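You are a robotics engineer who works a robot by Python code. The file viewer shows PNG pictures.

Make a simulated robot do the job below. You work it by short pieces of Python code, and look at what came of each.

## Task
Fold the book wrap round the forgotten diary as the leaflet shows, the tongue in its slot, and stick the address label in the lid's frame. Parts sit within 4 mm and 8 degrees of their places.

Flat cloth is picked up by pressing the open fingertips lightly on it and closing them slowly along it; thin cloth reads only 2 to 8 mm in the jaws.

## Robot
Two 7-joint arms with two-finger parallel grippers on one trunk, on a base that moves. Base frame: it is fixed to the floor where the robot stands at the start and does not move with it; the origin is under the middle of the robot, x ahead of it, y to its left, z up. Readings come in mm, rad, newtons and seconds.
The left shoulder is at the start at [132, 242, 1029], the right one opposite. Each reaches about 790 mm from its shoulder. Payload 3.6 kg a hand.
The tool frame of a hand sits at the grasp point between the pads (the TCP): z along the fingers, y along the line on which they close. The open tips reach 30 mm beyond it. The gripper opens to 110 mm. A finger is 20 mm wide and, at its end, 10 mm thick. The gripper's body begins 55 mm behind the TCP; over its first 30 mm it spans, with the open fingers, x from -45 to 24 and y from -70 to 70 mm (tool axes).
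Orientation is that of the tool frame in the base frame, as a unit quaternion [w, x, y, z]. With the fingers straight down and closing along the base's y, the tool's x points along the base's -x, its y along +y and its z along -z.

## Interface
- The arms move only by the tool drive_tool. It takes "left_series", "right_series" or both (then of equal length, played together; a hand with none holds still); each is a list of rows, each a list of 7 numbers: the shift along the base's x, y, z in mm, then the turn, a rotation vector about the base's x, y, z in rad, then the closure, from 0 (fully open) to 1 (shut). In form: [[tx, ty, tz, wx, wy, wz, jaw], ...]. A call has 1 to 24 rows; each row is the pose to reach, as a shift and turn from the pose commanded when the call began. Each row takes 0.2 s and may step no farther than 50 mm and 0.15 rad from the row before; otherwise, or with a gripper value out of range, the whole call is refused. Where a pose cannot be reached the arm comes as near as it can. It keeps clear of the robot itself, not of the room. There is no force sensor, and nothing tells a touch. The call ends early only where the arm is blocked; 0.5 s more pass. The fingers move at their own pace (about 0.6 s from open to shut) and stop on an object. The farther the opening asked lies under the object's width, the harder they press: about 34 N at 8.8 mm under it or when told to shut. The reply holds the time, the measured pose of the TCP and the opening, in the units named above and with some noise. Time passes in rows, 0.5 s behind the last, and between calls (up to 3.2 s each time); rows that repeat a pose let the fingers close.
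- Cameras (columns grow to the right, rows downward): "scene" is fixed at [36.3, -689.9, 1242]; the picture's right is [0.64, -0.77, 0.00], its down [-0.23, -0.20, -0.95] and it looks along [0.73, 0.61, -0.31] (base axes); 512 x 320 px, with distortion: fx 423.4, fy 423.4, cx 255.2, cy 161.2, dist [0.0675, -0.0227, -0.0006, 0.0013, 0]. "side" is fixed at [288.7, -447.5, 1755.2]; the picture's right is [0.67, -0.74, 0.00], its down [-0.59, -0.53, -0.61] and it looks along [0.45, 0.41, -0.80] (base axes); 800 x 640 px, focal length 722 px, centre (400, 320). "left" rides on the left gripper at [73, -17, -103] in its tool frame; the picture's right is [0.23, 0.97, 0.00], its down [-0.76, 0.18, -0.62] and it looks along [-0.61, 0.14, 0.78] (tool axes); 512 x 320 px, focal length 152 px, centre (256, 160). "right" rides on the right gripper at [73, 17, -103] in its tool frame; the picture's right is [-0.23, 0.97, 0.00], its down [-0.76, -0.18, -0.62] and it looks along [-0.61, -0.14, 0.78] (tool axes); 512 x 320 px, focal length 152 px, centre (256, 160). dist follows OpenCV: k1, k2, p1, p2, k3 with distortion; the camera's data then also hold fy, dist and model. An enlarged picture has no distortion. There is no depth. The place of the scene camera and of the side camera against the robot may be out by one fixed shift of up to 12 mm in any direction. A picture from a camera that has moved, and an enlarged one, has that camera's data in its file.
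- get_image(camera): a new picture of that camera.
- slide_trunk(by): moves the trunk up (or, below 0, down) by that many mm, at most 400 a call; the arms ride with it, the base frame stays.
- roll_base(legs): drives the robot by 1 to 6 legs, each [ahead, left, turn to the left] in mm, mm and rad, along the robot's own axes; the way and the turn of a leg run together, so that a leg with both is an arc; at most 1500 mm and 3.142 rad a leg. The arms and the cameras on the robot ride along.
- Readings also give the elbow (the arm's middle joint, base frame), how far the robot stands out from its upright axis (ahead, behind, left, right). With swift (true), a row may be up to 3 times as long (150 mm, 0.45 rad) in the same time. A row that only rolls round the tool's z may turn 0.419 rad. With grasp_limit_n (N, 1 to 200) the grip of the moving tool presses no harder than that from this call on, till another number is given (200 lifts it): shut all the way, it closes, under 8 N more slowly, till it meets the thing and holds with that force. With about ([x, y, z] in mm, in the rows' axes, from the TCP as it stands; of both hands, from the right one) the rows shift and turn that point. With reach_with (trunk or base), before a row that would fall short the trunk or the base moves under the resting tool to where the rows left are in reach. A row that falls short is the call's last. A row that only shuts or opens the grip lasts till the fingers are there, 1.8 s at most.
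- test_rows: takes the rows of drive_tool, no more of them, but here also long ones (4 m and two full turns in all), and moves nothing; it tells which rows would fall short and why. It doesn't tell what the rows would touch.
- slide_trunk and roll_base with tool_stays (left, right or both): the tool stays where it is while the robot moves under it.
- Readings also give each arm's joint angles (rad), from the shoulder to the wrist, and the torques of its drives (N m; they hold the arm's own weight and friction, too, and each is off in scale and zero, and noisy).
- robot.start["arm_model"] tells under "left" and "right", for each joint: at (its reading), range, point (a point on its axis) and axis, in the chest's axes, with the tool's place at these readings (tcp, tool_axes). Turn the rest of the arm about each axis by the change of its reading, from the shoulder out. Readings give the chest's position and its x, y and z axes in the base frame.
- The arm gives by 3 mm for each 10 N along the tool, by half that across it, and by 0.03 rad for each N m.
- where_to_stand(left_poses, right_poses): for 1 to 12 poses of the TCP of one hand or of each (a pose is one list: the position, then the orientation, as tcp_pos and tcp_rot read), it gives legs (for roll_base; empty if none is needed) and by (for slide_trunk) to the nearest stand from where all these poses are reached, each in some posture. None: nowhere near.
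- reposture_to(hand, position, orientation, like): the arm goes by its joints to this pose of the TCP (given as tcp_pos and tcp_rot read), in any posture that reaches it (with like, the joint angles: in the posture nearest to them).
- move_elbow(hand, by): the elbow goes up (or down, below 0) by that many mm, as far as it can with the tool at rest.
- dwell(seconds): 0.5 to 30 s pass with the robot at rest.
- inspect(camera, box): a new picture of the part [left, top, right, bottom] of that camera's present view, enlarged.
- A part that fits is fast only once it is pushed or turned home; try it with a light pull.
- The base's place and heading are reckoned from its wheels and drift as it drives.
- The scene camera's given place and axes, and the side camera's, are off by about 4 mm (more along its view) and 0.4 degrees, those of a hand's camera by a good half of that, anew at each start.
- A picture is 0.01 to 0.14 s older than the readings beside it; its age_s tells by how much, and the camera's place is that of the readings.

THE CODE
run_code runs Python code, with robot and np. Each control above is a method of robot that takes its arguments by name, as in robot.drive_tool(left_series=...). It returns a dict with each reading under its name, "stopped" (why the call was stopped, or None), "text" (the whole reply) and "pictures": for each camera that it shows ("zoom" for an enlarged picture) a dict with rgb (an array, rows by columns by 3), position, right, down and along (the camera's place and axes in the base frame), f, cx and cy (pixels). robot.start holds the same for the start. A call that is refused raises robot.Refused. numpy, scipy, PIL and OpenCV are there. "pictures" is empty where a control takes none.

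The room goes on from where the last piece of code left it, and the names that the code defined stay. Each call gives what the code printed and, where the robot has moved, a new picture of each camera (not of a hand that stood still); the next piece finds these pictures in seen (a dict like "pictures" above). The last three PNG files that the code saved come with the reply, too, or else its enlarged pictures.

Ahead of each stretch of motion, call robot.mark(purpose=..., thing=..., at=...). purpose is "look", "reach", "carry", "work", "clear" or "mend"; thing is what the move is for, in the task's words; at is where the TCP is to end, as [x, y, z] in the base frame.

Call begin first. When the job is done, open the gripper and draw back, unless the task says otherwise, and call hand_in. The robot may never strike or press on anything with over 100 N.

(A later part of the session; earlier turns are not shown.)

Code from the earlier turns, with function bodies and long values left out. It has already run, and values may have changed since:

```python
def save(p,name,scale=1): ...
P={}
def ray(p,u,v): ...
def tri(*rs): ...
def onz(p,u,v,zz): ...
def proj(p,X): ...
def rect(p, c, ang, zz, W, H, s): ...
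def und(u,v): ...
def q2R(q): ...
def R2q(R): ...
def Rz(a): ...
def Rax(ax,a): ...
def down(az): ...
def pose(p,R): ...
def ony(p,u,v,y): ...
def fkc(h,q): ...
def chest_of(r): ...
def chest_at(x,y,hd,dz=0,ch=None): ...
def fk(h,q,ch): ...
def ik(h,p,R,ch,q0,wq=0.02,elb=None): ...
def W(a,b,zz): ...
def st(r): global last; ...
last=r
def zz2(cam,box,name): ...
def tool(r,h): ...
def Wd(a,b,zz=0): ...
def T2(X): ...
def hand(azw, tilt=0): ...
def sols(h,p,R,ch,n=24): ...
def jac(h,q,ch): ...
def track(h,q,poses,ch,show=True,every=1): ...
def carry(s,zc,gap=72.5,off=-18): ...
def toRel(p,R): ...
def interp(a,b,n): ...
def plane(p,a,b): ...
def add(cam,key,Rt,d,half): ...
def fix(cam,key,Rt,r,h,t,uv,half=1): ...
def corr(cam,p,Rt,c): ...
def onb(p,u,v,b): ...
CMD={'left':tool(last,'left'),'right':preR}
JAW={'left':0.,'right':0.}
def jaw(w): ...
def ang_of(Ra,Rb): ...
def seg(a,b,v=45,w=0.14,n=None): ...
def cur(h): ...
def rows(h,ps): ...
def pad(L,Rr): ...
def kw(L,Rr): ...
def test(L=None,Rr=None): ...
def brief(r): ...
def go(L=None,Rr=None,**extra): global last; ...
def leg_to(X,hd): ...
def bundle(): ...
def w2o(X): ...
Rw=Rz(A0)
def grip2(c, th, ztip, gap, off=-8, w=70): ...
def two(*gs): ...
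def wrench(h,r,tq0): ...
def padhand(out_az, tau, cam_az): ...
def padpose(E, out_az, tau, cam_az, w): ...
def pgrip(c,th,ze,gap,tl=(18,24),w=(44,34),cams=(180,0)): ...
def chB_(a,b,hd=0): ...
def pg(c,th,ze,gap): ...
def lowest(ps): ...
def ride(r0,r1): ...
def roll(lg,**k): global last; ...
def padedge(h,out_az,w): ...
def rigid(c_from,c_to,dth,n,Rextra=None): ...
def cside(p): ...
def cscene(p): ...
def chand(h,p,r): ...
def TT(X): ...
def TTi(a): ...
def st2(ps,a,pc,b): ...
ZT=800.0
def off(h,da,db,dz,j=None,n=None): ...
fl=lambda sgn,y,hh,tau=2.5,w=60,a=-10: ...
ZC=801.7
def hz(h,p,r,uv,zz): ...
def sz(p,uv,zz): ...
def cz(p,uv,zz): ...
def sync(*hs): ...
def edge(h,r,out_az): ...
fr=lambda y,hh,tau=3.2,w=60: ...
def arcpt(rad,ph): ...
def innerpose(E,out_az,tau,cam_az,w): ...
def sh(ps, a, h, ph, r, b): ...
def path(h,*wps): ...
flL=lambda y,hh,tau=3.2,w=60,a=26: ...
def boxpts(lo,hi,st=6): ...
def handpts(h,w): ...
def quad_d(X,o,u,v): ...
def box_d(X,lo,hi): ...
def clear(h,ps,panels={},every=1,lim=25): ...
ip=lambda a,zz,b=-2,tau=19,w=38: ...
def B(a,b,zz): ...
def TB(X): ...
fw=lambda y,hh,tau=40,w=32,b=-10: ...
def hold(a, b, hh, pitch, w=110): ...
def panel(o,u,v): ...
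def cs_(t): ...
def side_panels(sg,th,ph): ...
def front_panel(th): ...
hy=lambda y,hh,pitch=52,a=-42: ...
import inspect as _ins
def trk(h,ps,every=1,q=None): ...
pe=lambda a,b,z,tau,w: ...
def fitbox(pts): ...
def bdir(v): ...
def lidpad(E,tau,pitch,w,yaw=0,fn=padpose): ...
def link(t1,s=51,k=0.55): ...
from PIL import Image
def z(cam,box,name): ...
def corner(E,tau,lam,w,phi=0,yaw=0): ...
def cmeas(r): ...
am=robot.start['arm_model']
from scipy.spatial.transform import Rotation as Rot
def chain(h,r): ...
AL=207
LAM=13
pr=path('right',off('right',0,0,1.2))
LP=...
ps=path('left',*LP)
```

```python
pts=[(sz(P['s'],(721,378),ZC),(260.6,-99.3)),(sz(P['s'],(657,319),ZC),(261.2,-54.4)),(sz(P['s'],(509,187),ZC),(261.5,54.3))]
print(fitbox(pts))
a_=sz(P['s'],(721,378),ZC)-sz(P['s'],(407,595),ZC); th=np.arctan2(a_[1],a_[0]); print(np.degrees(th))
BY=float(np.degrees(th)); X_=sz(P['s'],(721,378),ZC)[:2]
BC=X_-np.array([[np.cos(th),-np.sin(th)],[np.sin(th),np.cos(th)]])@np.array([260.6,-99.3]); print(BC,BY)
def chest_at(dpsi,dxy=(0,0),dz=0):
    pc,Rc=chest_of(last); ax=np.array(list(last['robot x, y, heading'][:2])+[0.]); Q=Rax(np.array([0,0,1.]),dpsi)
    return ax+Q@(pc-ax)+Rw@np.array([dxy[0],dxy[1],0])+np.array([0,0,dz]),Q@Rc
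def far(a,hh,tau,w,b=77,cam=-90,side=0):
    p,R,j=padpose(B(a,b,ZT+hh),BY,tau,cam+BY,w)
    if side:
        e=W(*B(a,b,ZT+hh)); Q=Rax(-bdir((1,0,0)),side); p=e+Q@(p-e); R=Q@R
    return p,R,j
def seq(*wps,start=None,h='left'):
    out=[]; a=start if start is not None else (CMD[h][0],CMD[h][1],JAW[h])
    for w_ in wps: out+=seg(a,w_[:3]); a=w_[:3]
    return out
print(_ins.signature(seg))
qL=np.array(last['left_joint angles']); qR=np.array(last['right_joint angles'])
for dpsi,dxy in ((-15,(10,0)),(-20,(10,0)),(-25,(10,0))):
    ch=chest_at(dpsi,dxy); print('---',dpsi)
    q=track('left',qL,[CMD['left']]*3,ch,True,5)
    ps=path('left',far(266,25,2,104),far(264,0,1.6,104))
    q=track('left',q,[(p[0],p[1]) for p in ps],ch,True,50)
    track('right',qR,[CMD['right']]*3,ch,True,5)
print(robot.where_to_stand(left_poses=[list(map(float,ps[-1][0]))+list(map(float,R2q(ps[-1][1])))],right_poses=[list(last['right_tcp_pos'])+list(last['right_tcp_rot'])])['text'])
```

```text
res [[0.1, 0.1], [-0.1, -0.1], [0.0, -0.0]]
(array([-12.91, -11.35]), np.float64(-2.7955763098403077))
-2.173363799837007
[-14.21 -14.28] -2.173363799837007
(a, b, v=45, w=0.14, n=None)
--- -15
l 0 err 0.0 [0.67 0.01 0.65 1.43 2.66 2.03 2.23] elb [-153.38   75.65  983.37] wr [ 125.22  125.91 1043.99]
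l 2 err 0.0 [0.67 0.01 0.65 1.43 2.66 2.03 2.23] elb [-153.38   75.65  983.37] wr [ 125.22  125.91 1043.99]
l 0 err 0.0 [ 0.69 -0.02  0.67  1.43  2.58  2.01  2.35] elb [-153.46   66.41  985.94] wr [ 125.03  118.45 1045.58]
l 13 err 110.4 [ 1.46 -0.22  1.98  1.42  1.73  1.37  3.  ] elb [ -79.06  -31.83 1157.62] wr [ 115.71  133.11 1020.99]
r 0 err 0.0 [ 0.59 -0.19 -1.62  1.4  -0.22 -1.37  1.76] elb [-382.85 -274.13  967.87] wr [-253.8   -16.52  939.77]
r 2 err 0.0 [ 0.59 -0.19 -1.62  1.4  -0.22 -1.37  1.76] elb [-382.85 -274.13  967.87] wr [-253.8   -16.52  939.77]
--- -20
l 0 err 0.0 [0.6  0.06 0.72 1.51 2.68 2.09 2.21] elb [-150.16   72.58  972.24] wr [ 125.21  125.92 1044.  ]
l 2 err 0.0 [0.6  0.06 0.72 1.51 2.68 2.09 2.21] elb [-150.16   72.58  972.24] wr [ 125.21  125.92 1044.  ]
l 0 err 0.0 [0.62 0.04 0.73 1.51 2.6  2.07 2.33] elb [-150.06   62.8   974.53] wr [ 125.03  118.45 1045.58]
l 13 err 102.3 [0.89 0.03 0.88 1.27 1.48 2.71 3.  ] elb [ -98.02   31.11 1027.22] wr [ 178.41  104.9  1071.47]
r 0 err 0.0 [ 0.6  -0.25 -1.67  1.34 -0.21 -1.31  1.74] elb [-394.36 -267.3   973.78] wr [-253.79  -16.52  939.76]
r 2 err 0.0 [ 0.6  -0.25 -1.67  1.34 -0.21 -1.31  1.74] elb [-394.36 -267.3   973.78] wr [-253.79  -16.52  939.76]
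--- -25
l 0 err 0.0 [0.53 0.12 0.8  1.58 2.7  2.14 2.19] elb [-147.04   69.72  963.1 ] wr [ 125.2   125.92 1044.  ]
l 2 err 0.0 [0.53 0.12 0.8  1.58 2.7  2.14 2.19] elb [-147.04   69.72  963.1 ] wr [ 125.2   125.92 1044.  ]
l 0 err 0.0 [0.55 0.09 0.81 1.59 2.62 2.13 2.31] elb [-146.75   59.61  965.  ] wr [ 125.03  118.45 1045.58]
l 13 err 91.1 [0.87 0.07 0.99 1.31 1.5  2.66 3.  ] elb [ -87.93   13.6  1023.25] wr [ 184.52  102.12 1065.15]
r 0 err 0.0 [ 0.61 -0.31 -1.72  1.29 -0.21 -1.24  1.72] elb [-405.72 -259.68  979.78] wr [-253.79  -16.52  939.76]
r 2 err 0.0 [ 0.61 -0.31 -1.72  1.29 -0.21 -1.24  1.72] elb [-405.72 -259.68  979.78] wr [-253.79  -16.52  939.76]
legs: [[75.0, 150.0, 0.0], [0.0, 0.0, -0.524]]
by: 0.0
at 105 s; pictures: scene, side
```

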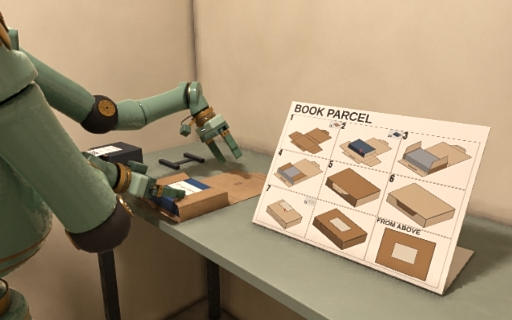

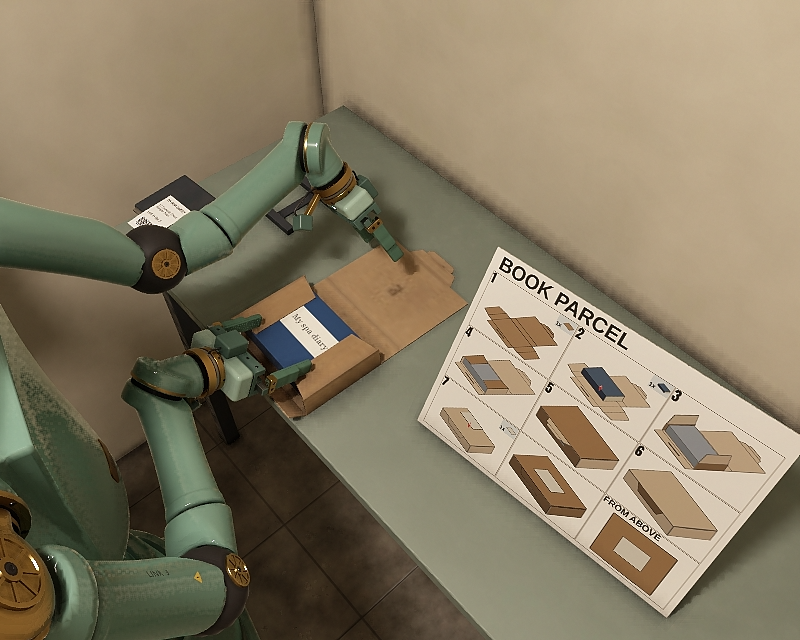

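```python
def far(a,hh,tau,w,b=77,cam=90,side=0):
    p,R,j=padpose(B(a,b,ZT+hh),BY,tau,cam+BY,w)
    if side:
        e=W(*B(a,b,ZT+hh)); Q=Rax(-bdir((1,0,0)),side); p=e+Q@(p-e); R=Q@R
    return p,R,j
def lidpt(t1,t2,s=147.5):
    a,b=np.radians(t1),np.radians(t1+t2)
    return 73+40*np.cos(a)+s*np.cos(b), 1+40*np.sin(a)+s*np.sin(b)
for dpsi,dxy in ((-20,(10,0)),(-25,(10,10)),(-30,(10,20))):
    ch=chest_at(dpsi,dxy); print('---',dpsi)
    q=track('left',qL,[CMD['left']]*3,ch,False,5)
    ps=path('left',far(266,25,2,104),far(264,0,1.6,104))
    q=track('left',q,[(p[0],p[1]) for p in ps],ch,True,50)
    wp=[]
    for t1,t2,s,tau,w in [(10,12,147,1.6,104),(20,25,147,1.6,90),(35,30,130,-5,70),(50,40,125,-25,60),(65,52,125,-30,60),(80,68,125,-30,60),(90,88,125,-30,60)]:
        a_,h_=lidpt(t1,t2,s); wp.append(far(a_,h_,tau,w))
    ps2=seq(*wp,start=ps[-1])
    q=track('left',q,[(p[0],p[1]) for p in ps2],ch,True,2)
    track('right',qR,[CMD['right']]*3,ch,True,5)
```

```text
--- -20
l 0 err 0.0 [0.6  0.12 0.66 1.46 2.69 2.12 2.12] elb [-141.63   86.31  975.16] wr [ 136.49  125.22 1045.56]
l 12 err 0.0 [0.79 0.42 0.01 0.9  2.78 2.03 1.14] elb [ -72.94  128.39 1032.38] wr [ 206.76   54.43 1021.38]
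l 0 err 0.0 [ 0.76  0.47 -0.04  1.06  2.77  2.21  1.11] elb [ -74.97  145.38 1030.8 ] wr [ 199.1    54.72 1052.88]
l 2 err 0.0 [ 0.73  0.6  -0.14  1.32  2.78  2.5   1.08] elb [ -72.54  181.88 1040.36] wr [ 177.88   55.53 1112.1 ]
l 4 err 0.0 [ 0.63  0.71 -0.16  1.62  2.78  2.67  1.13] elb [ -83.82  220.32 1041.37] wr [ 129.82   57.35 1149.16]
l 6 err 0.0 [ 0.41  0.71 -0.05  1.98  2.71  2.66  1.25] elb [-120.67  247.39 1017.76] wr [  52.05   60.31 1155.55]
l 8 err 0.0 [0.17 0.63 0.04 2.29 2.57 2.52 1.37] elb [-175.64  259.95  985.92] wr [ -32.7    63.52 1143.39]
l 10 err 15.2 [-0.01  0.48  0.04  2.48  2.33  2.53  1.31] elb [-238.33  251.92  956.98] wr [ -97.19   59.93 1121.4 ]
l 12 err 35.4 [-0.22  0.34 -0.06  2.48  2.29  2.23  1.51] elb [-315.74  250.19  946.64] wr [-144.3    48.51 1063.91]
l 14 err 0.0 [-0.5   0.31 -0.09  2.49  2.42  1.77  1.82] elb [-389.02  283.19  974.14] wr [-199.02   69.81 1020.92]
r 0 err 0.0 [ 0.6  -0.25 -1.67  1.34 -0.21 -1.31  1.74] elb [-394.36 -267.3   973.78] wr [-253.79  -16.52  939.76]
r 2 err 0.0 [ 0.6  -0.25 -1.67  1.34 -0.21 -1.31  1.74] elb [-394.36 -267.3   973.78] wr [-253.79  -16.52  939.76]
--- -25
l 0 err 0.0 [0.53 0.16 0.73 1.53 2.71 2.16 2.12] elb [-139.47   88.09  966.26] wr [ 136.49  125.22 1045.56]
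l 12 err 0.0 [0.67 0.51 0.06 1.03 2.83 2.09 1.17] elb [ -69.41  141.32 1020.79] wr [ 206.76   54.43 1021.38]
l 0 err 0.0 [0.64 0.56 0.01 1.17 2.83 2.24 1.15] elb [ -69.39  158.9  1023.19] wr [ 199.1    54.72 1052.88]
l 2 err 0.0 [ 0.61  0.69 -0.07  1.41  2.84  2.51  1.14] elb [ -64.85  194.89 1038.1 ] wr [ 177.89   55.53 1112.1 ]
l 4 err 0.0 [ 0.5   0.79 -0.05  1.7   2.84  2.66  1.19] elb [ -76.03  230.2  1041.61] wr [ 129.82   57.35 1149.16]
l 6 err 0.0 [0.28 0.77 0.08 2.04 2.77 2.64 1.31] elb [-113.    255.89 1020.18] wr [  52.05   60.3  1155.55]
l 8 err 0.0 [0.05 0.66 0.16 2.35 2.61 2.51 1.42] elb [-168.04  268.73  990.47] wr [ -32.69   63.52 1143.39]
l 10 err 27.2 [-0.07  0.49  0.13  2.48  2.33  2.56  1.32] elb [-222.51  253.52  960.82] wr [ -83.83   54.58 1118.95]
l 12 err 45.7 [-0.28  0.33 -0.01  2.48  2.27  2.21  1.56] elb [-306.56  252.    950.22] wr [-138.57   41.43 1056.31]
l 14 err 4.4 [-0.57  0.42 -0.11  2.5   2.4   1.76  2.02] elb [-349.08  313.61  992.9 ] wr [-197.58   68.06 1016.89]
r 0 err 0.0 [ 0.62 -0.28 -1.71  1.32 -0.2  -1.24  1.71] elb [-406.9  -259.14  978.52] wr [-253.79  -16.52  939.76]
r 2 err 0.0 [ 0.62 -0.28 -1.71  1.32 -0.2  -1.24  1.71] elb [-406.9  -259.14  978.52] wr [-253.79  -16.52  939.76]
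--- -30
l 0 err 0.0 [0.47 0.19 0.81 1.59 2.73 2.19 2.12] elb [-137.48   89.54  959.03] wr [ 136.49  125.22 1045.56]
l 12 err 0.0 [0.55 0.57 0.14 1.13 2.86 2.13 1.18] elb [ -66.19  150.56 1012.66] wr [ 206.76   54.43 1021.38]
l 0 err 0.0 [0.52 0.63 0.11 1.26 2.86 2.27 1.17] elb [ -64.86  168.31 1017.64] wr [ 199.1    54.72 1052.88]
l 2 err 0.0 [0.48 0.75 0.06 1.49 2.86 2.53 1.15] elb [ -59.73  201.51 1034.34] wr [ 177.89   55.53 1112.1 ]
l 4 err 0.0 [0.35 0.83 0.11 1.77 2.85 2.68 1.2 ] elb [ -71.07  234.37 1039.04] wr [ 129.82   57.35 1149.16]
l 6 err 0.0 [0.14 0.78 0.24 2.1  2.76 2.66 1.31] elb [-109.07  257.87 1018.35] wr [  52.05   60.3  1155.55]
l 8 err 0.0 [-0.07  0.64  0.3   2.4   2.59  2.53  1.41] elb [-166.74  268.1   988.5 ] wr [ -32.69   63.51 1143.4 ]
l 10 err 30.6 [-0.15  0.42  0.25  2.51  2.29  2.58  1.26] elb [-227.03  243.36  955.19] wr [ -80.25   53.76 1117.44]
l 12 err 46.9 [-0.38  0.24  0.09  2.51  2.27  2.13  1.58] elb [-320.44  247.15  953.51] wr [-141.52   41.96 1052.  ]
l 14 err 8.2 [-0.65  0.43 -0.09  2.51  2.38  1.74  2.13] elb [-327.75  325.24 1007.47] wr [-197.12   66.92 1013.1 ]
r 0 err 0.0 [ 0.64 -0.31 -1.76  1.29 -0.19 -1.18  1.68] elb [-419.33 -249.96  983.48] wr [-253.79  -16.52  939.76]
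r 2 err 0.0 [ 0.64 -0.31 -1.76  1.29 -0.19 -1.18  1.68] elb [-419.33 -249.96  983.48] wr [-253.79  -16.52  939.76]
at 105 s; pictures: none, as the robot has not moved
```

```python
print(TB(T2(np.array(last['right_tcp_pos']))))
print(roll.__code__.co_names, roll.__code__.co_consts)
robot.mark(purpose='reach',thing="the book wrap's lid",at=list(map(float,far(264,0,1.6,104)[0])))
r=roll([0,0,-np.radians(24)],tool_stays='both')
print(last['text'][:1500])
print(TB(T2(np.array(last['right_tcp_pos']))))
P['s']=zz2('side',[210,230,490,454],'b.png')
```

```text
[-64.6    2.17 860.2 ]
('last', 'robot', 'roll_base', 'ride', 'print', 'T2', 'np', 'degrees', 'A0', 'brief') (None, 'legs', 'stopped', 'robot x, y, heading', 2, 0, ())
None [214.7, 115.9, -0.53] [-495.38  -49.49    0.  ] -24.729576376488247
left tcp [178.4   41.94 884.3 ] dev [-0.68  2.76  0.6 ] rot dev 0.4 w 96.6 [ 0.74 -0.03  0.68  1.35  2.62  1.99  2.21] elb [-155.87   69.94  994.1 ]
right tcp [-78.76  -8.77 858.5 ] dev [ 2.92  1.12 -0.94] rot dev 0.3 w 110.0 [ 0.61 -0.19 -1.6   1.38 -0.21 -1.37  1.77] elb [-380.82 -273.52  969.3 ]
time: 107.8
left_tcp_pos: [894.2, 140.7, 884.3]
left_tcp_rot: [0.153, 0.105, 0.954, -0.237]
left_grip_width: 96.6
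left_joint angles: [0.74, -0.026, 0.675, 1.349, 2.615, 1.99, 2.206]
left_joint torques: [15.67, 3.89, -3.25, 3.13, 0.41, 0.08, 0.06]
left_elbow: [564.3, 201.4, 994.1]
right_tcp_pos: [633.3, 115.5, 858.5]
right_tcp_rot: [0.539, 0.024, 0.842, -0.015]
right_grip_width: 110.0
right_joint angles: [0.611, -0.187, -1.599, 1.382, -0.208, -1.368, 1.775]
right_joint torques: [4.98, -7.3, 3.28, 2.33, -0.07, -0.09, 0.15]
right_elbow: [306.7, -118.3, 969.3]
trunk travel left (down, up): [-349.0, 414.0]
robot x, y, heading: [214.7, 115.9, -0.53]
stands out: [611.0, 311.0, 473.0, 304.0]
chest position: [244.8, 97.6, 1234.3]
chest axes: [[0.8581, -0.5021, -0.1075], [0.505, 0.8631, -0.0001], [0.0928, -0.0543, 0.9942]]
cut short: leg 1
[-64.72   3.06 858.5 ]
at 108 s; pictures: scene, side, b.png
```

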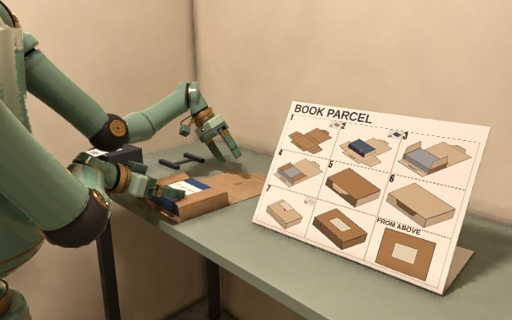

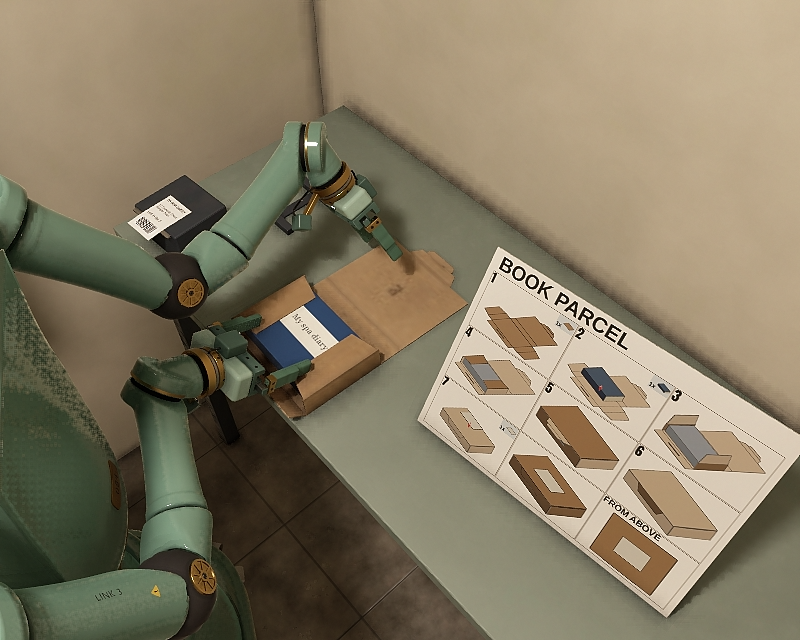

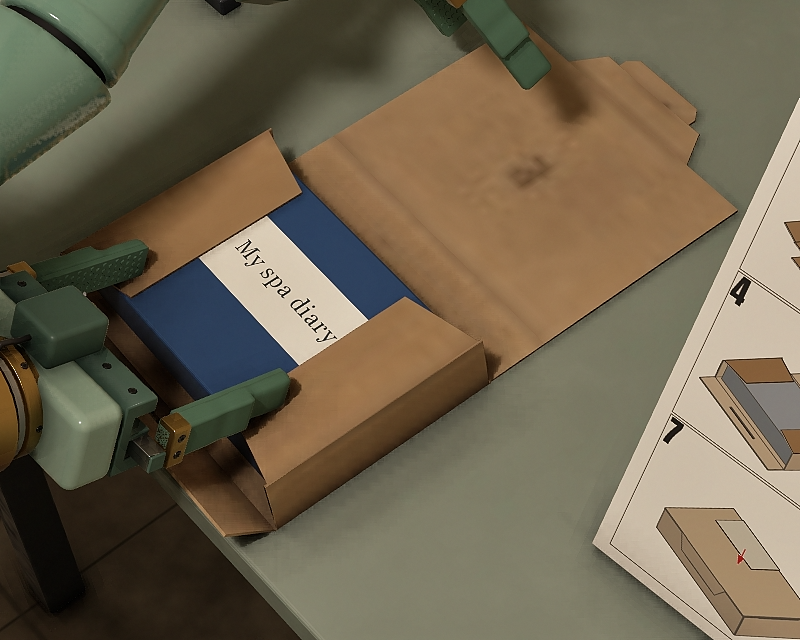

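```python
print(CMD['left'][0],CMD['right'][0])
for w_ in (104,110):
    ps=path('left',far(262,25,2,w_),far(265,0,1.6,w_))
    print(len(ps),robot.test_rows(**kw(ps,None))['text'][:300]); q1=trk('left',ps,50)
for dz in (-60,-100):
    ch=chest_at(0,(0,0),dz); print(dz)
    q=track('left',np.array(last['left_joint angles']),[CMD['left']]*3,ch,False,5)
    q=track('left',q,[(p[0],p[1]) for p in ps],ch,True,50)
    track('right',np.array(last['right_joint angles']),[CMD['right']]*3,ch,True,5)
```

```text
[894.61 137.88 883.7 ] [630.29 114.68 859.44]
13 every row is in reach
l 0 err 0.0 [0.76 0.02 0.62 1.28 2.62 2.02 2.11] elb [-146.33   82.24  998.92] wr [ 136.15  125.22 1045.56]
l 12 err 0.0 [1.1  0.23 0.1  0.42 2.64 1.75 1.17] elb [ -69.24  102.18 1090.76] wr [ 207.75   54.38 1021.39]
13 every row is in reach
l 0 err 0.0 [0.76 0.02 0.62 1.28 2.62 2.02 2.11] elb [-146.54   82.23  998.73] wr [ 135.9   125.23 1045.57]
l 12 err 0.0 [1.06 0.23 0.09 0.49 2.64 1.8  1.15] elb [ -74.24  104.32 1080.79] wr [ 204.72   54.49 1021.48]
-60
l 0 err 0.0 [0.78 0.08 0.51 1.39 2.56 2.25 2.1 ] elb [-134.35   93.62  946.68] wr [ 135.9   125.23 1045.57]
l 12 err 0.0 [ 1.02  0.31 -0.1   0.77  2.68  2.13  1.07] elb [ -75.79  125.62 1013.71] wr [ 204.75   54.5  1021.47]
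r 0 err 0.0 [ 0.62 -0.18 -1.51  1.57 -0.08 -1.52  1.65] elb [-376.19 -277.2   910.21] wr [-253.8   -16.53  939.77]
r 2 err 0.0 [ 0.62 -0.18 -1.51  1.57 -0.08 -1.52  1.65] elb [-376.19 -277.2   910.21] wr [-253.8   -16.53  939.77]
-100
l 0 err 0.0 [0.82 0.14 0.43 1.44 2.54 2.4  2.1 ] elb [-122.26  105.17  916.08] wr [ 135.9   125.23 1045.57]
l 12 err 0.0 [ 1.05  0.38 -0.22  0.87  2.72  2.29  1.04] elb [-69.12 140.7  984.23] wr [ 204.75   54.5  1021.47]
r 0 err 0.0 [ 0.62 -0.2  -1.46  1.67 -0.01 -1.61  1.57] elb [-371.91 -272.34  873.39] wr [-253.8   -16.53  939.77]
r 2 err 0.0 [ 0.62 -0.2  -1.46  1.67 -0.01 -1.61  1.57] elb [-371.91 -272.34  873.39] wr [-253.8   -16.53  939.77]
at 108 s; pictures: scene, side
```

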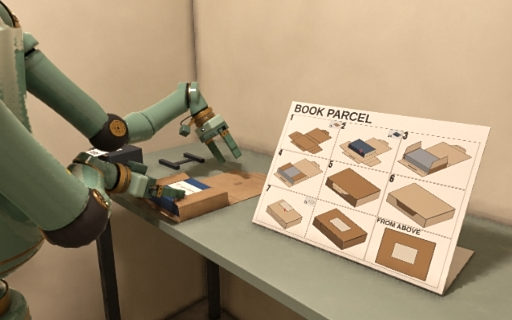

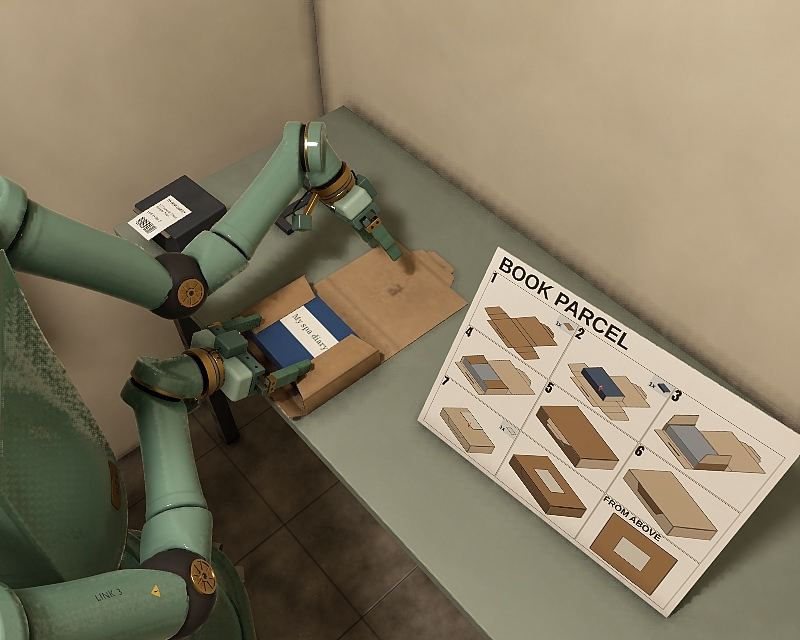

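```python
BY=-2.4; BC=np.array([-13.8,-13.2])
print(TB(sz(P['s'],(737,211),ZC)),TB(sz(P['s'],(691,165),ZC)))
ps=path('left',far(264,16,2,108),far(265.5,5,1.6,108))
robot.mark(purpose='reach',thing="the book wrap's lid",at=list(map(float,ps[-1][0])))
r=go(ps,None)
def fmeas(r):
    p,R=tool(r,'left'); w=r['left_grip_width']; s=np.sign(R[:,1]@bdir((1,0,0)))
    return np.array([TB(T2(p+R@np.array([x,s*y,30.]))) for x,y in ((10,w/2),(-10,w/2),(0,w/2+10),(0,-w/2))])
print(fmeas(last))
P['l']=zz2('left',[106,60,406,248],'a.png')
P['s']=zz2('side',[330,200,480,320],'b.png')
```

```text
[260.29 -98.87 801.7 ] [263.21 -55.53 801.7 ]
left tcp [202.2   57.35 837.5 ] dev [0.6  2.51 1.  ] rot dev 0.7 w 105.6 [1.08 0.18 0.36 0.51 2.38 1.83 1.06] elb [ -76.78   95.33 1083.6 ]
right tcp [-78.58  -8.65 858.6 ] dev [ 3.11  1.24 -0.84] rot dev 0.3 w 110.0 [ 0.61 -0.19 -1.6   1.38 -0.21 -1.37  1.78] elb [-380.82 -273.52  969.3 ]
[[264.56  89.59 805.67]
 [264.68  69.59 805.83]
 [274.62  79.65 805.42]
 [159.08  78.99 809.29]]
at 111 s; pictures: scene, left, side, a.png, b.png
```

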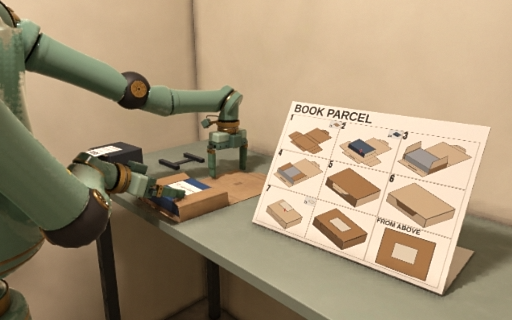

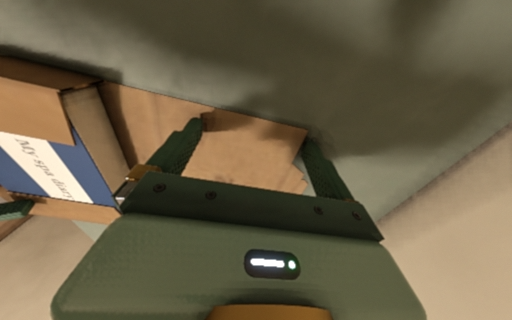

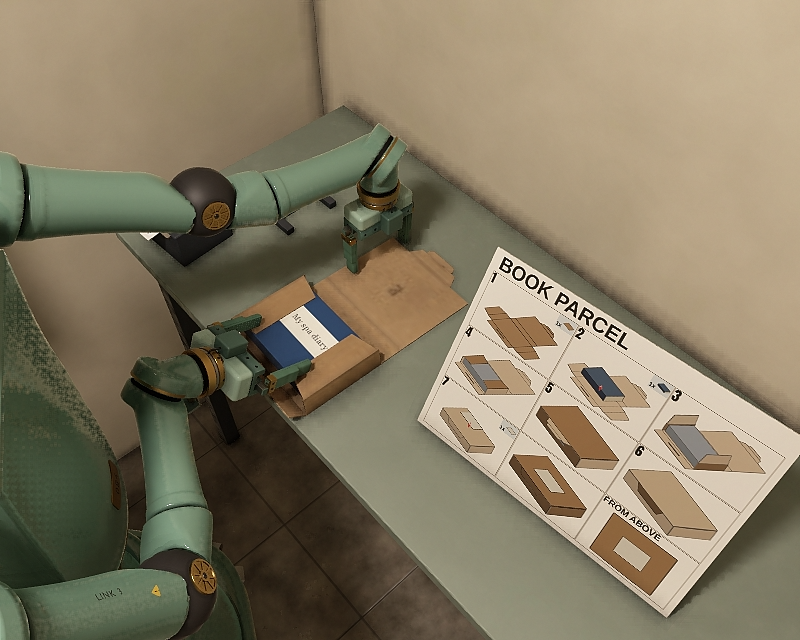

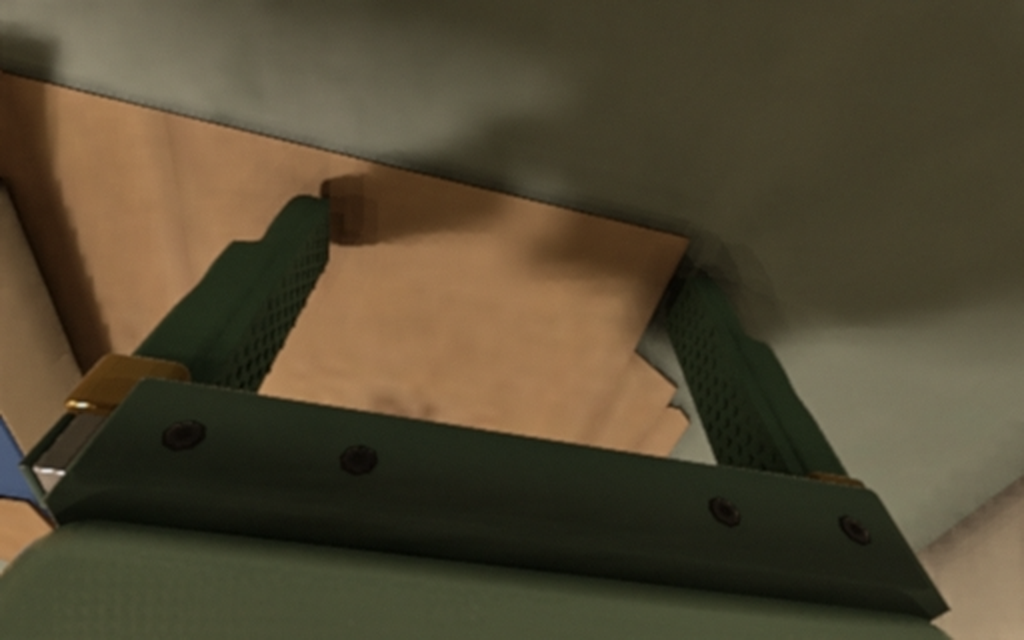

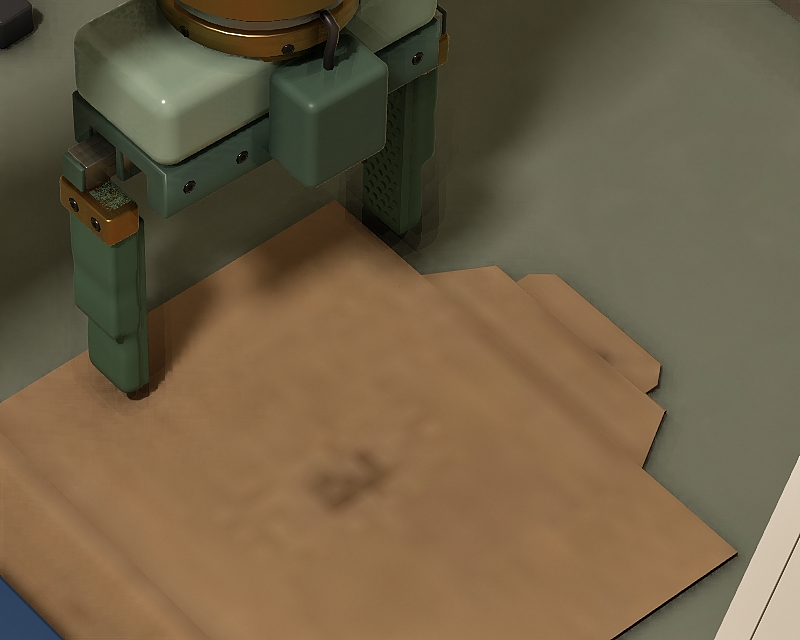

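```python
for uv in [(689,240),(635,350),(0,72),(678,385)]: print(TB(hz('left',P['l'],last,uv,ZC)))
for uv in [(333,201),(421,274),(642,467),(737,552)]: print(TB(sz(P['s'],uv,ZC)))
print(last['left_joint torques'])
```

```text
[260.34  98.   801.7 ]
[260.96  54.09 801.7 ]
[ 72.8   98.35 801.7 ]
[282.38  42.49 801.7 ]
[260.01 100.29 801.7 ]
[261.29  55.65 801.7 ]
[261.6 -53.6 801.7]
[261.16 -98.58 801.7 ]
[18.5, 2.68, -1.19, 3.44, -0.06, 0.13, 0.09]
at 111 s; pictures: none, as the robot has not moved
```

```python
ps=[far(a_,h_,t_,108,b=b_) for a_,h_,t_,b_ in [(265.3,-2.2,1.1,76),(261.5,-2.2,1.1,76),(258.5,-2.0,1.1,77),(255.8,6,1.3,78.7),(250.6,26,2,80.5),(238.1,60,3,81.7),(212.3,100,4,82)]]
print(robot.test_rows(**kw(ps,None))['text'][:200])
robot.mark(purpose='work',thing="the book wrap's lid",at=list(map(float,ps[-1][0])))
r=go(ps,None,grasp_limit_n=200)
print(fmeas(last), last['left_joint torques'])
P['l']=zz2('left',[106,60,406,248],'a.png')
P['s']=zz2('side',[250,180,490,372],'b.png')
```

```text
every row is in reach
left tcp [152.65  65.62 933.4 ] dev [ 2.63  3.62 -0.29] rot dev 0.3 w 107.7 [ 0.86  0.35 -0.04  1.21  2.27  2.75  0.69] elb [-101.54  149.66 1038.3 ]
right tcp [-78.46  -8.84 858.6 ] dev [ 3.23  1.05 -0.84] rot dev 0.5 w 110.0 [ 0.61 -0.18 -1.6   1.38 -0.21 -1.37  1.78] elb [-375.11 -274.36  969.5 ]
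[[214.65  95.89 899.8 ]
 [214.73  75.89 899.83]
 [224.67  85.93 899.13]
 [107.24  85.43 907.12]] [17.24, 5.66, 0.7, 3.04, 0.01, 0.08, -0.02]
at 113 s; pictures: scene, left, side, a.png, b.png
```

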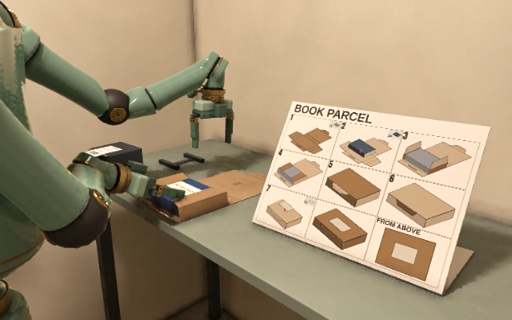

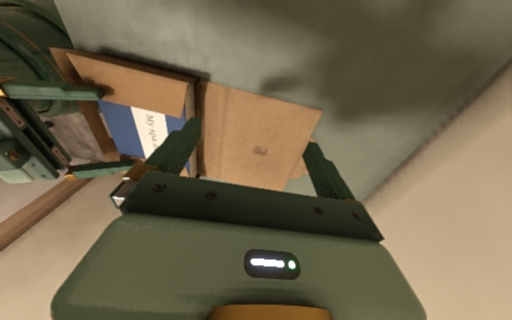

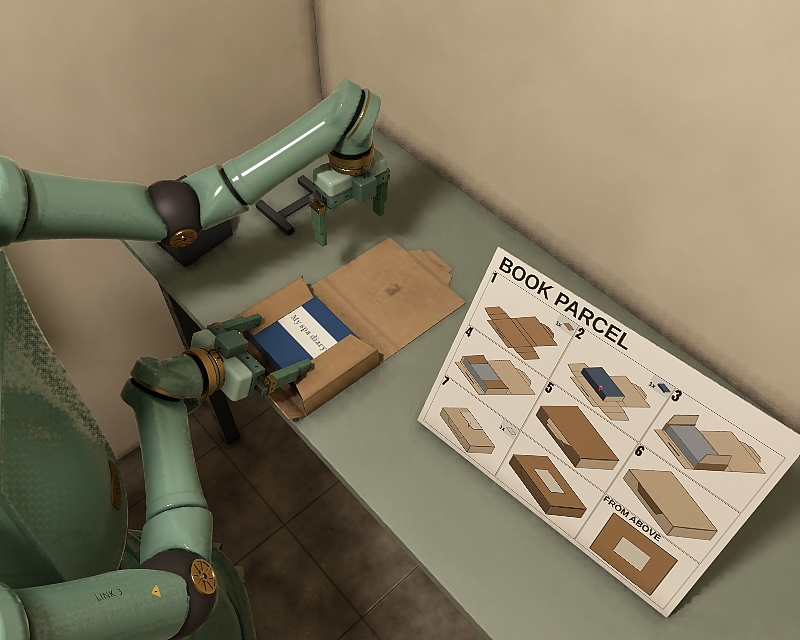

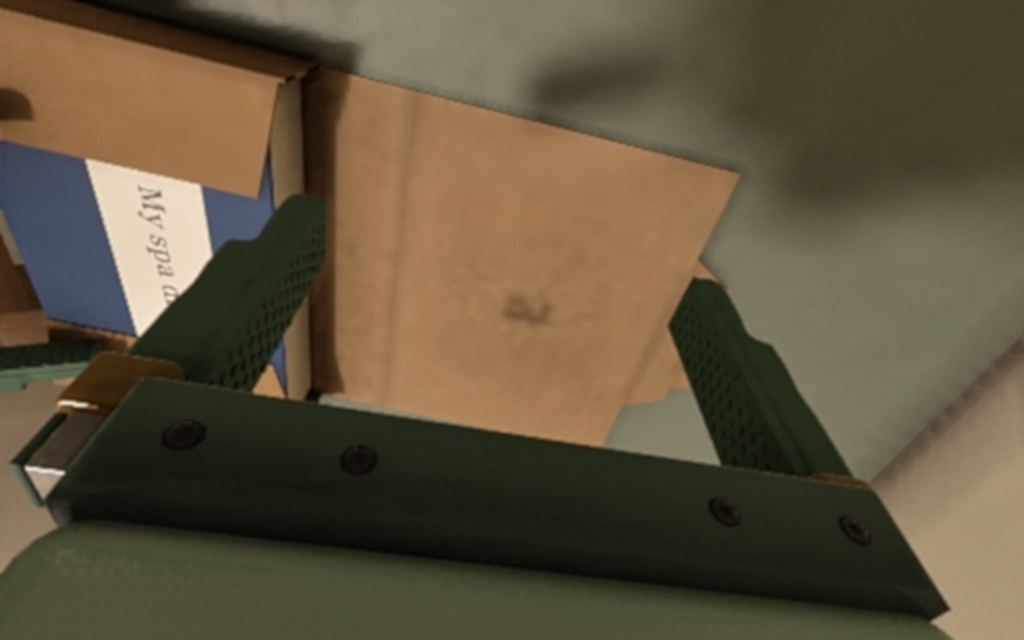

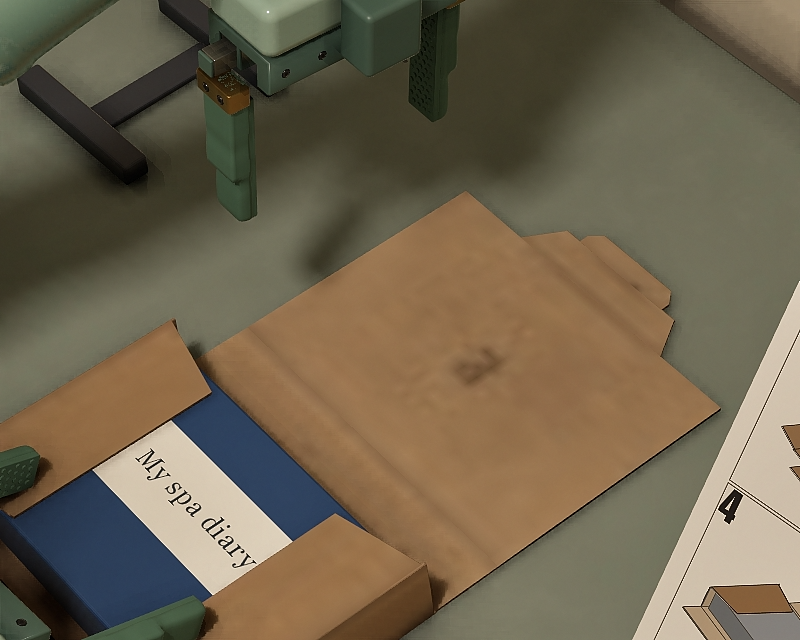

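```python
for uv in [(466,192),(522,238),(661,356),(720,409),(438,607),(205,358)]: print(TB(sz(P['s'],uv,ZC)))
pts=[(sz(P['s'],(466,192),ZC),(260.5,99.7)),(sz(P['s'],(720,409),ZC),(260.9,-99.0))]
print(fitbox(pts))
P['s2']=zz2('side',[100,250,400,490],'b.png')
P['r']=zz2('right',[0,0,512,320],'a.png')
P['c']=zz2('scene',[200,150,285,203],'c.png')
```

```text
[256.49 103.53 801.7 ]
[258.05  58.29 801.7 ]
[260.02 -50.05 801.7 ]
[259.52 -94.94 801.7 ]
[ 74.37 -97.31 801.7 ]
[ 79.16  98.6  801.7 ]
res [[0.0, 0.1], [-0.0, -0.1]]
(array([-16.45, -12.6 ]), np.float64(-1.6408881009871013))
at 113 s; pictures: b.png, a.png, c.png
```

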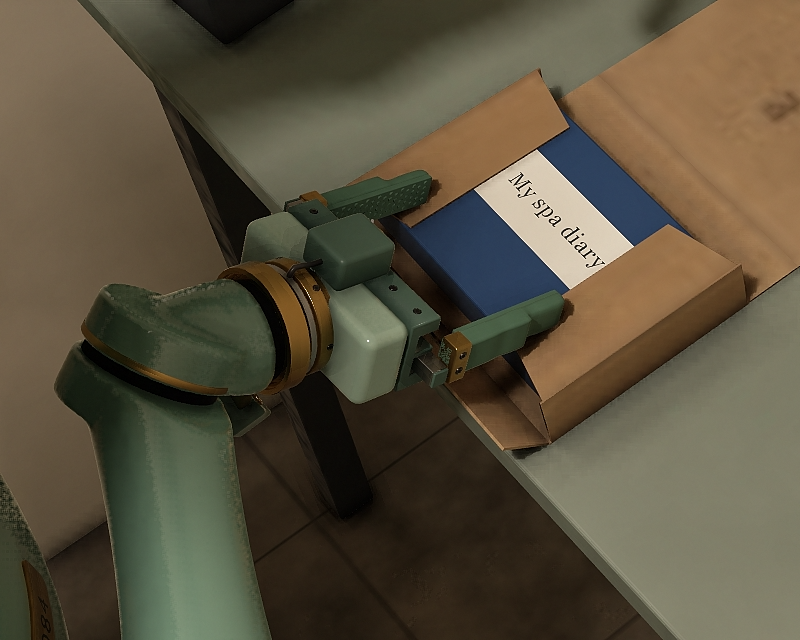

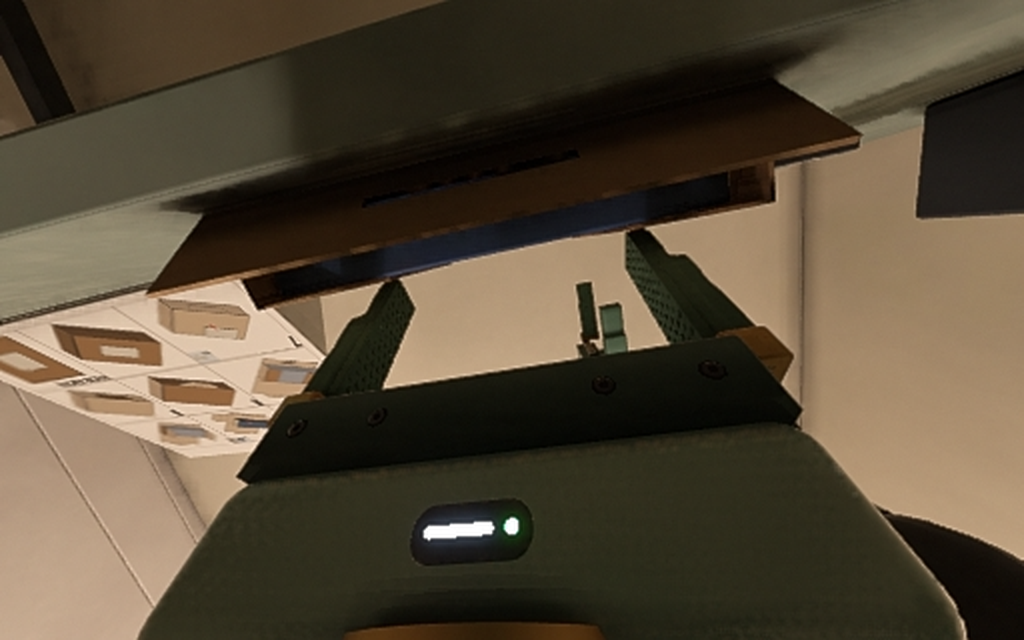

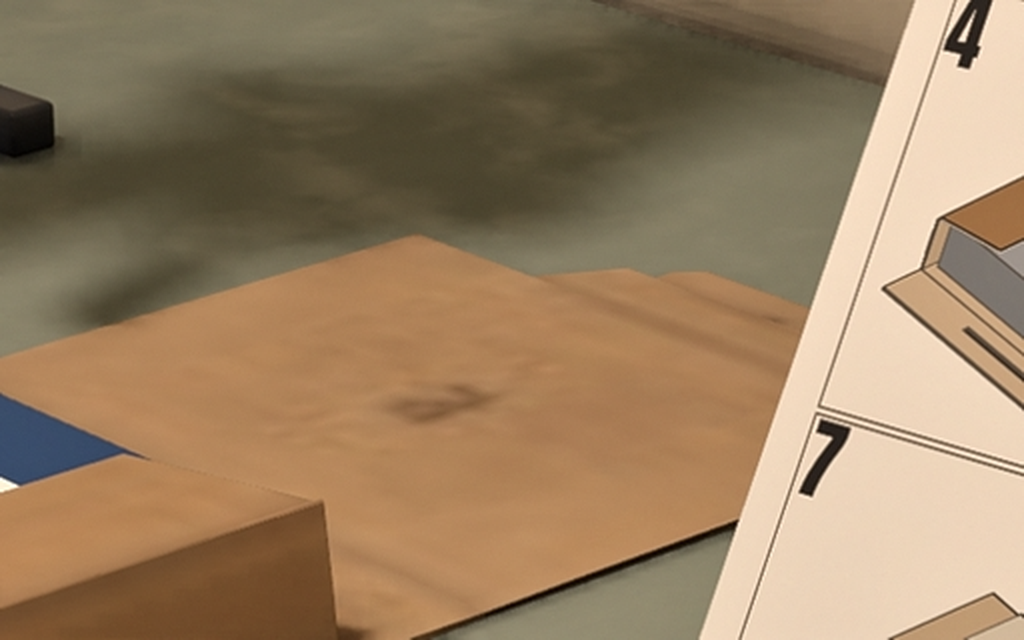

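```python
sp=robot.start['pictures']
Image.fromarray(np.asarray(sp['side']['rgb']).astype('uint8')).save('a.png')
Image.fromarray(np.asarray(sp['scene']['rgb']).astype('uint8')).resize((1024,640),Image.LANCZOS).save('b.png')
Image.fromarray(np.asarray(sp['left']['rgb']).astype('uint8')).resize((1024,640),Image.LANCZOS).save('c.png')
for uv,zz_ in [((152,80),800.3),((500,453),800.3),((680,635),800.3),((240,215),800.3)]: print(sz(P['s2'],uv,zz_))
```

```text
[-117.28  274.93  800.3 ]
[-115.89  -96.49  800.3 ]
[-111.35 -247.77  800.3 ]
[-133.96  143.69  800.3 ]
at 113 s; pictures: a.png, b.png, c.png
```

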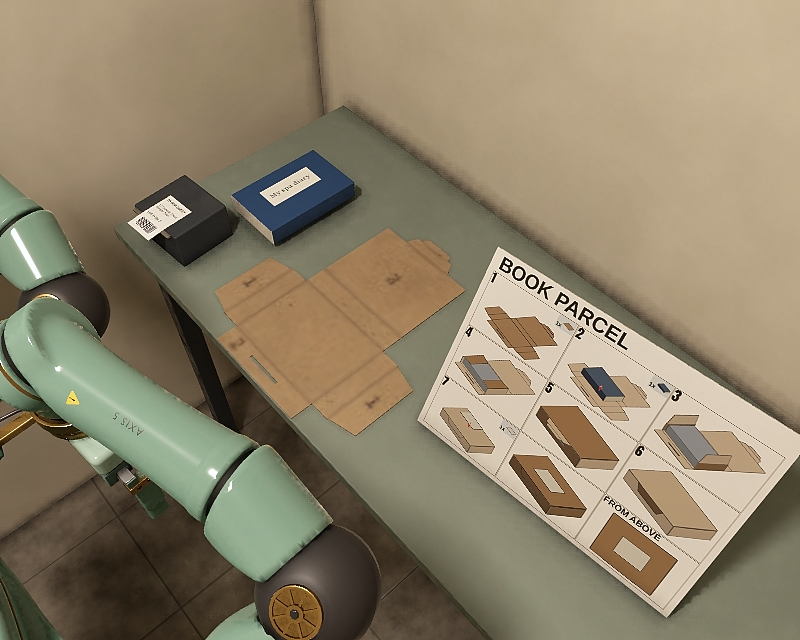

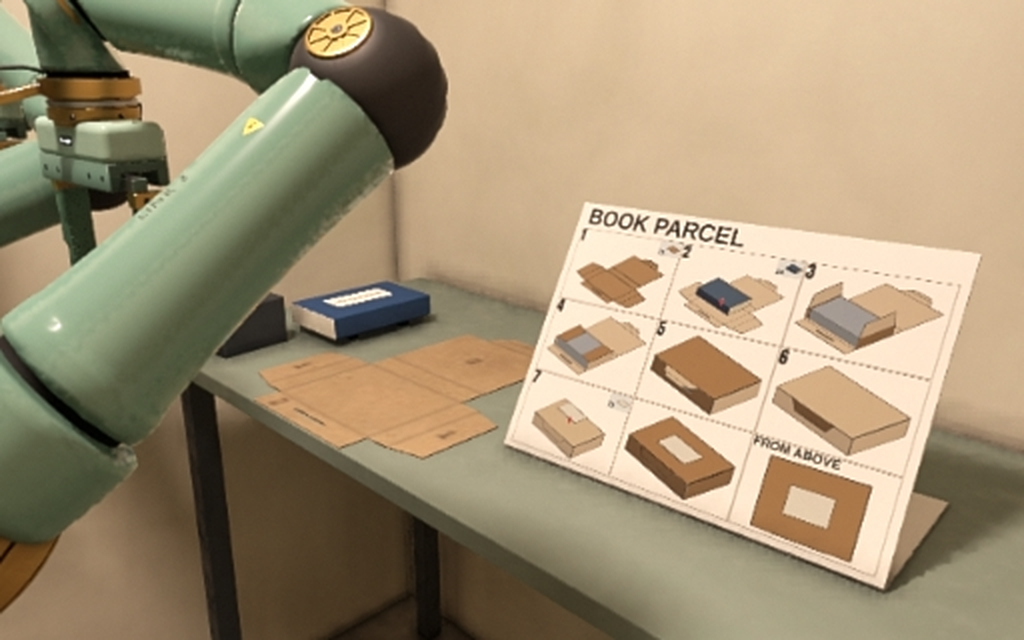

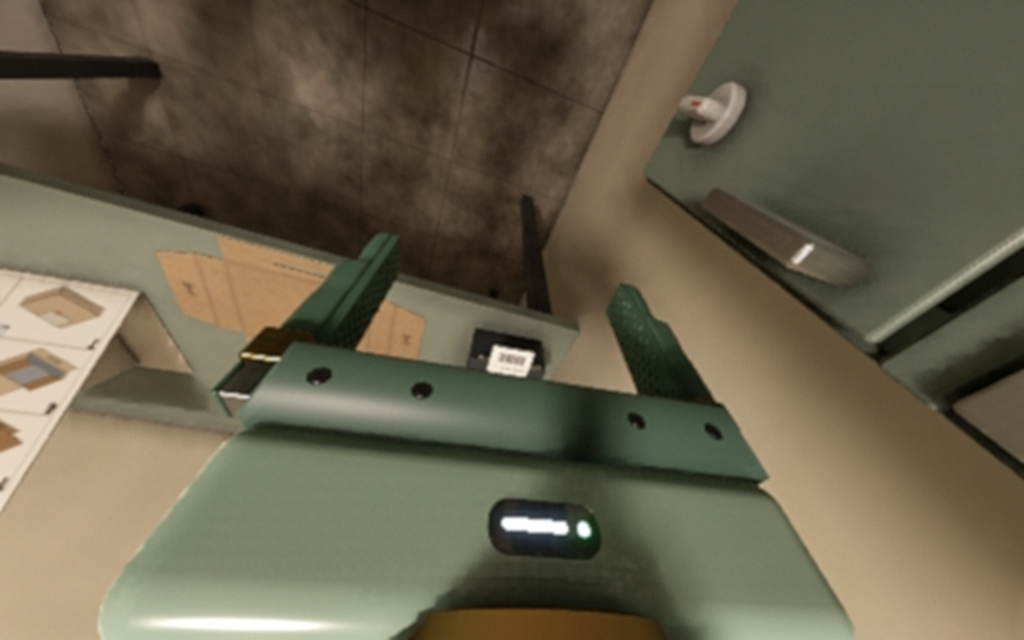

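```python
BC=np.array([-16.8,-13.3]); BY=-1.4
P['s']=zz2('side',[230,260,400,396],'a.png')
P['s2']=zz2('side',[250,340,390,452],'b.png')
```

```text
at 113 s; pictures: a.png, b.png
```

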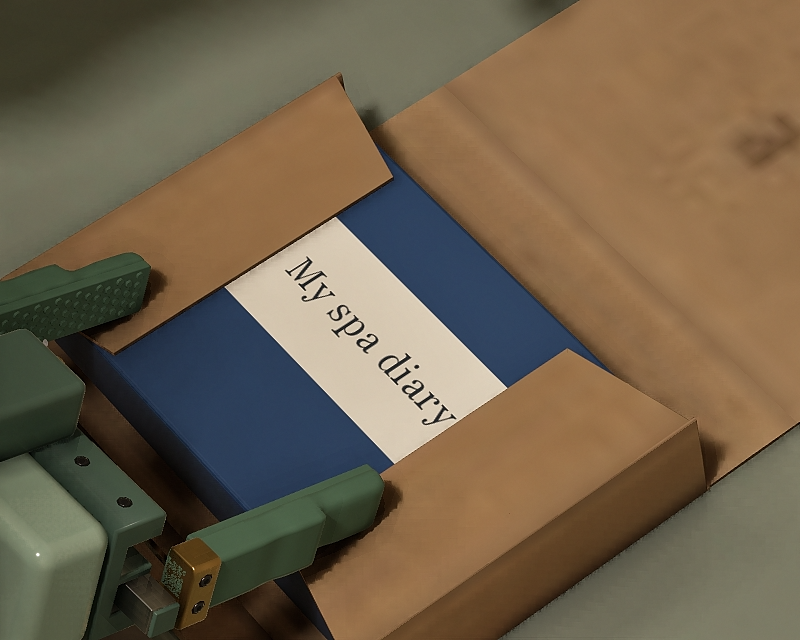

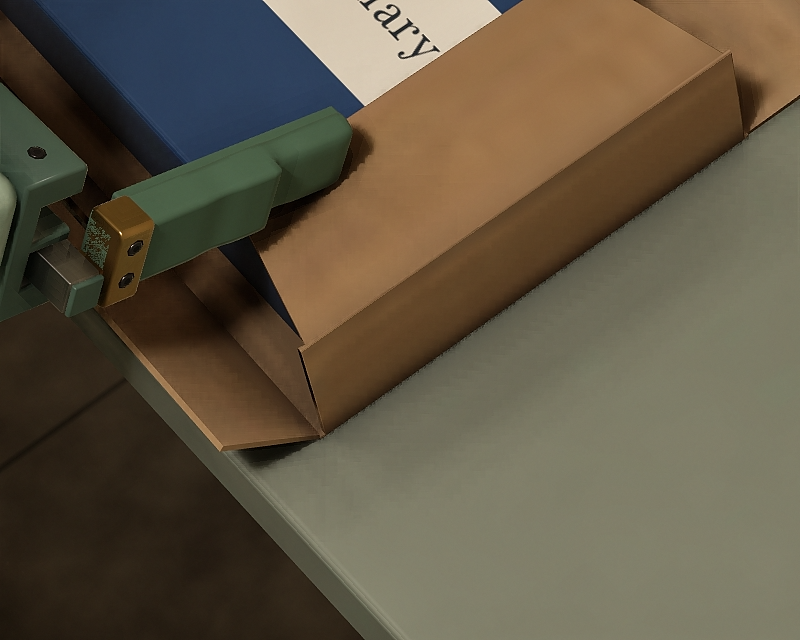

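```python
for n,uv,zz_ in [('Lflap rear outer',(338,76),838),('Lflap rear inner',(393,177),837.5),('Lflap front inner',(114,350),837.5),('Rflap rear inner',(568,349),837.5),('Rflap rear outer',(693,420),838),('diary rear1',(385,152),835),('diary rear2',(606,369),835),('diary front1',(108,362),835),('diary front2',(245,510),835),('base RR',(709,490),800.5)]:
    print(n,TB(sz(P['s'],uv,zz_)))
for n,uv,zz_ in [('Rflap front outer',(304,346),838),('Rflap front mid',(254,244),837.5),('wall RF bottom',(321,436),800.8),('wall RR bottom',(745,139),800.5),('Rflap rear outer',(728,52),838),('fw top',(221,450),829)]:
    print(n,TB(sz(P['s2'],uv,zz_)))
for uv in [(402,639),(240,462),(392,639),(362,639)]: print('table edge',sz(P['s2'],uv,800.3))
def rtips(r):
    p,R=tool(r,'right'); w=r['right_grip_width']
    return np.array([TB(T2(p+R@np.array([10,y,30.]))) for y in (w/2,w/2+10,-w/2,-w/2-10)])
print(rtips(last))
```

```text
Lflap rear outer [ 70.75 100.91 838.  ]
Lflap rear inner [ 58.13  51.64 837.5 ]
Lflap front inner [-56.53  52.73 837.5 ]
Rflap rear inner [ 58.09 -45.53 837.5 ]
Rflap rear outer [ 70.96 -95.1  838.  ]
diary rear1 [ 63.78  64.25 835.  ]
diary rear2 [ 63.57 -58.7  835.  ]
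diary front1 [-60.09  51.69 835.  ]
diary front2 [-59.7  -26.34 835.  ]
base RR [ 72.8  -99.98 800.5 ]
Rflap front outer [-69.77 -94.64 838.  ]
Rflap front mid [-61.23 -60.92 837.5 ]
wall RF bottom [-72.37 -99.21 800.8 ]
wall RR bottom [  72.21 -100.    800.5 ]
Rflap rear outer [ 71.29 -95.04 838.  ]
fw top [-101.43 -100.67  829.  ]
table edge [-112.35 -170.92  800.3 ]
table edge [-111.91 -102.37  800.3 ]
table edge [-114.23 -169.21  800.3 ]
table edge [-119.88 -164.09  800.3 ]
[[-42.13  59.32 837.07]
 [-42.76  69.3  837.07]
 [-35.15 -50.46 837.05]
 [-34.52 -60.44 837.05]]
at 113 s; pictures: none, as the robot has not moved
```

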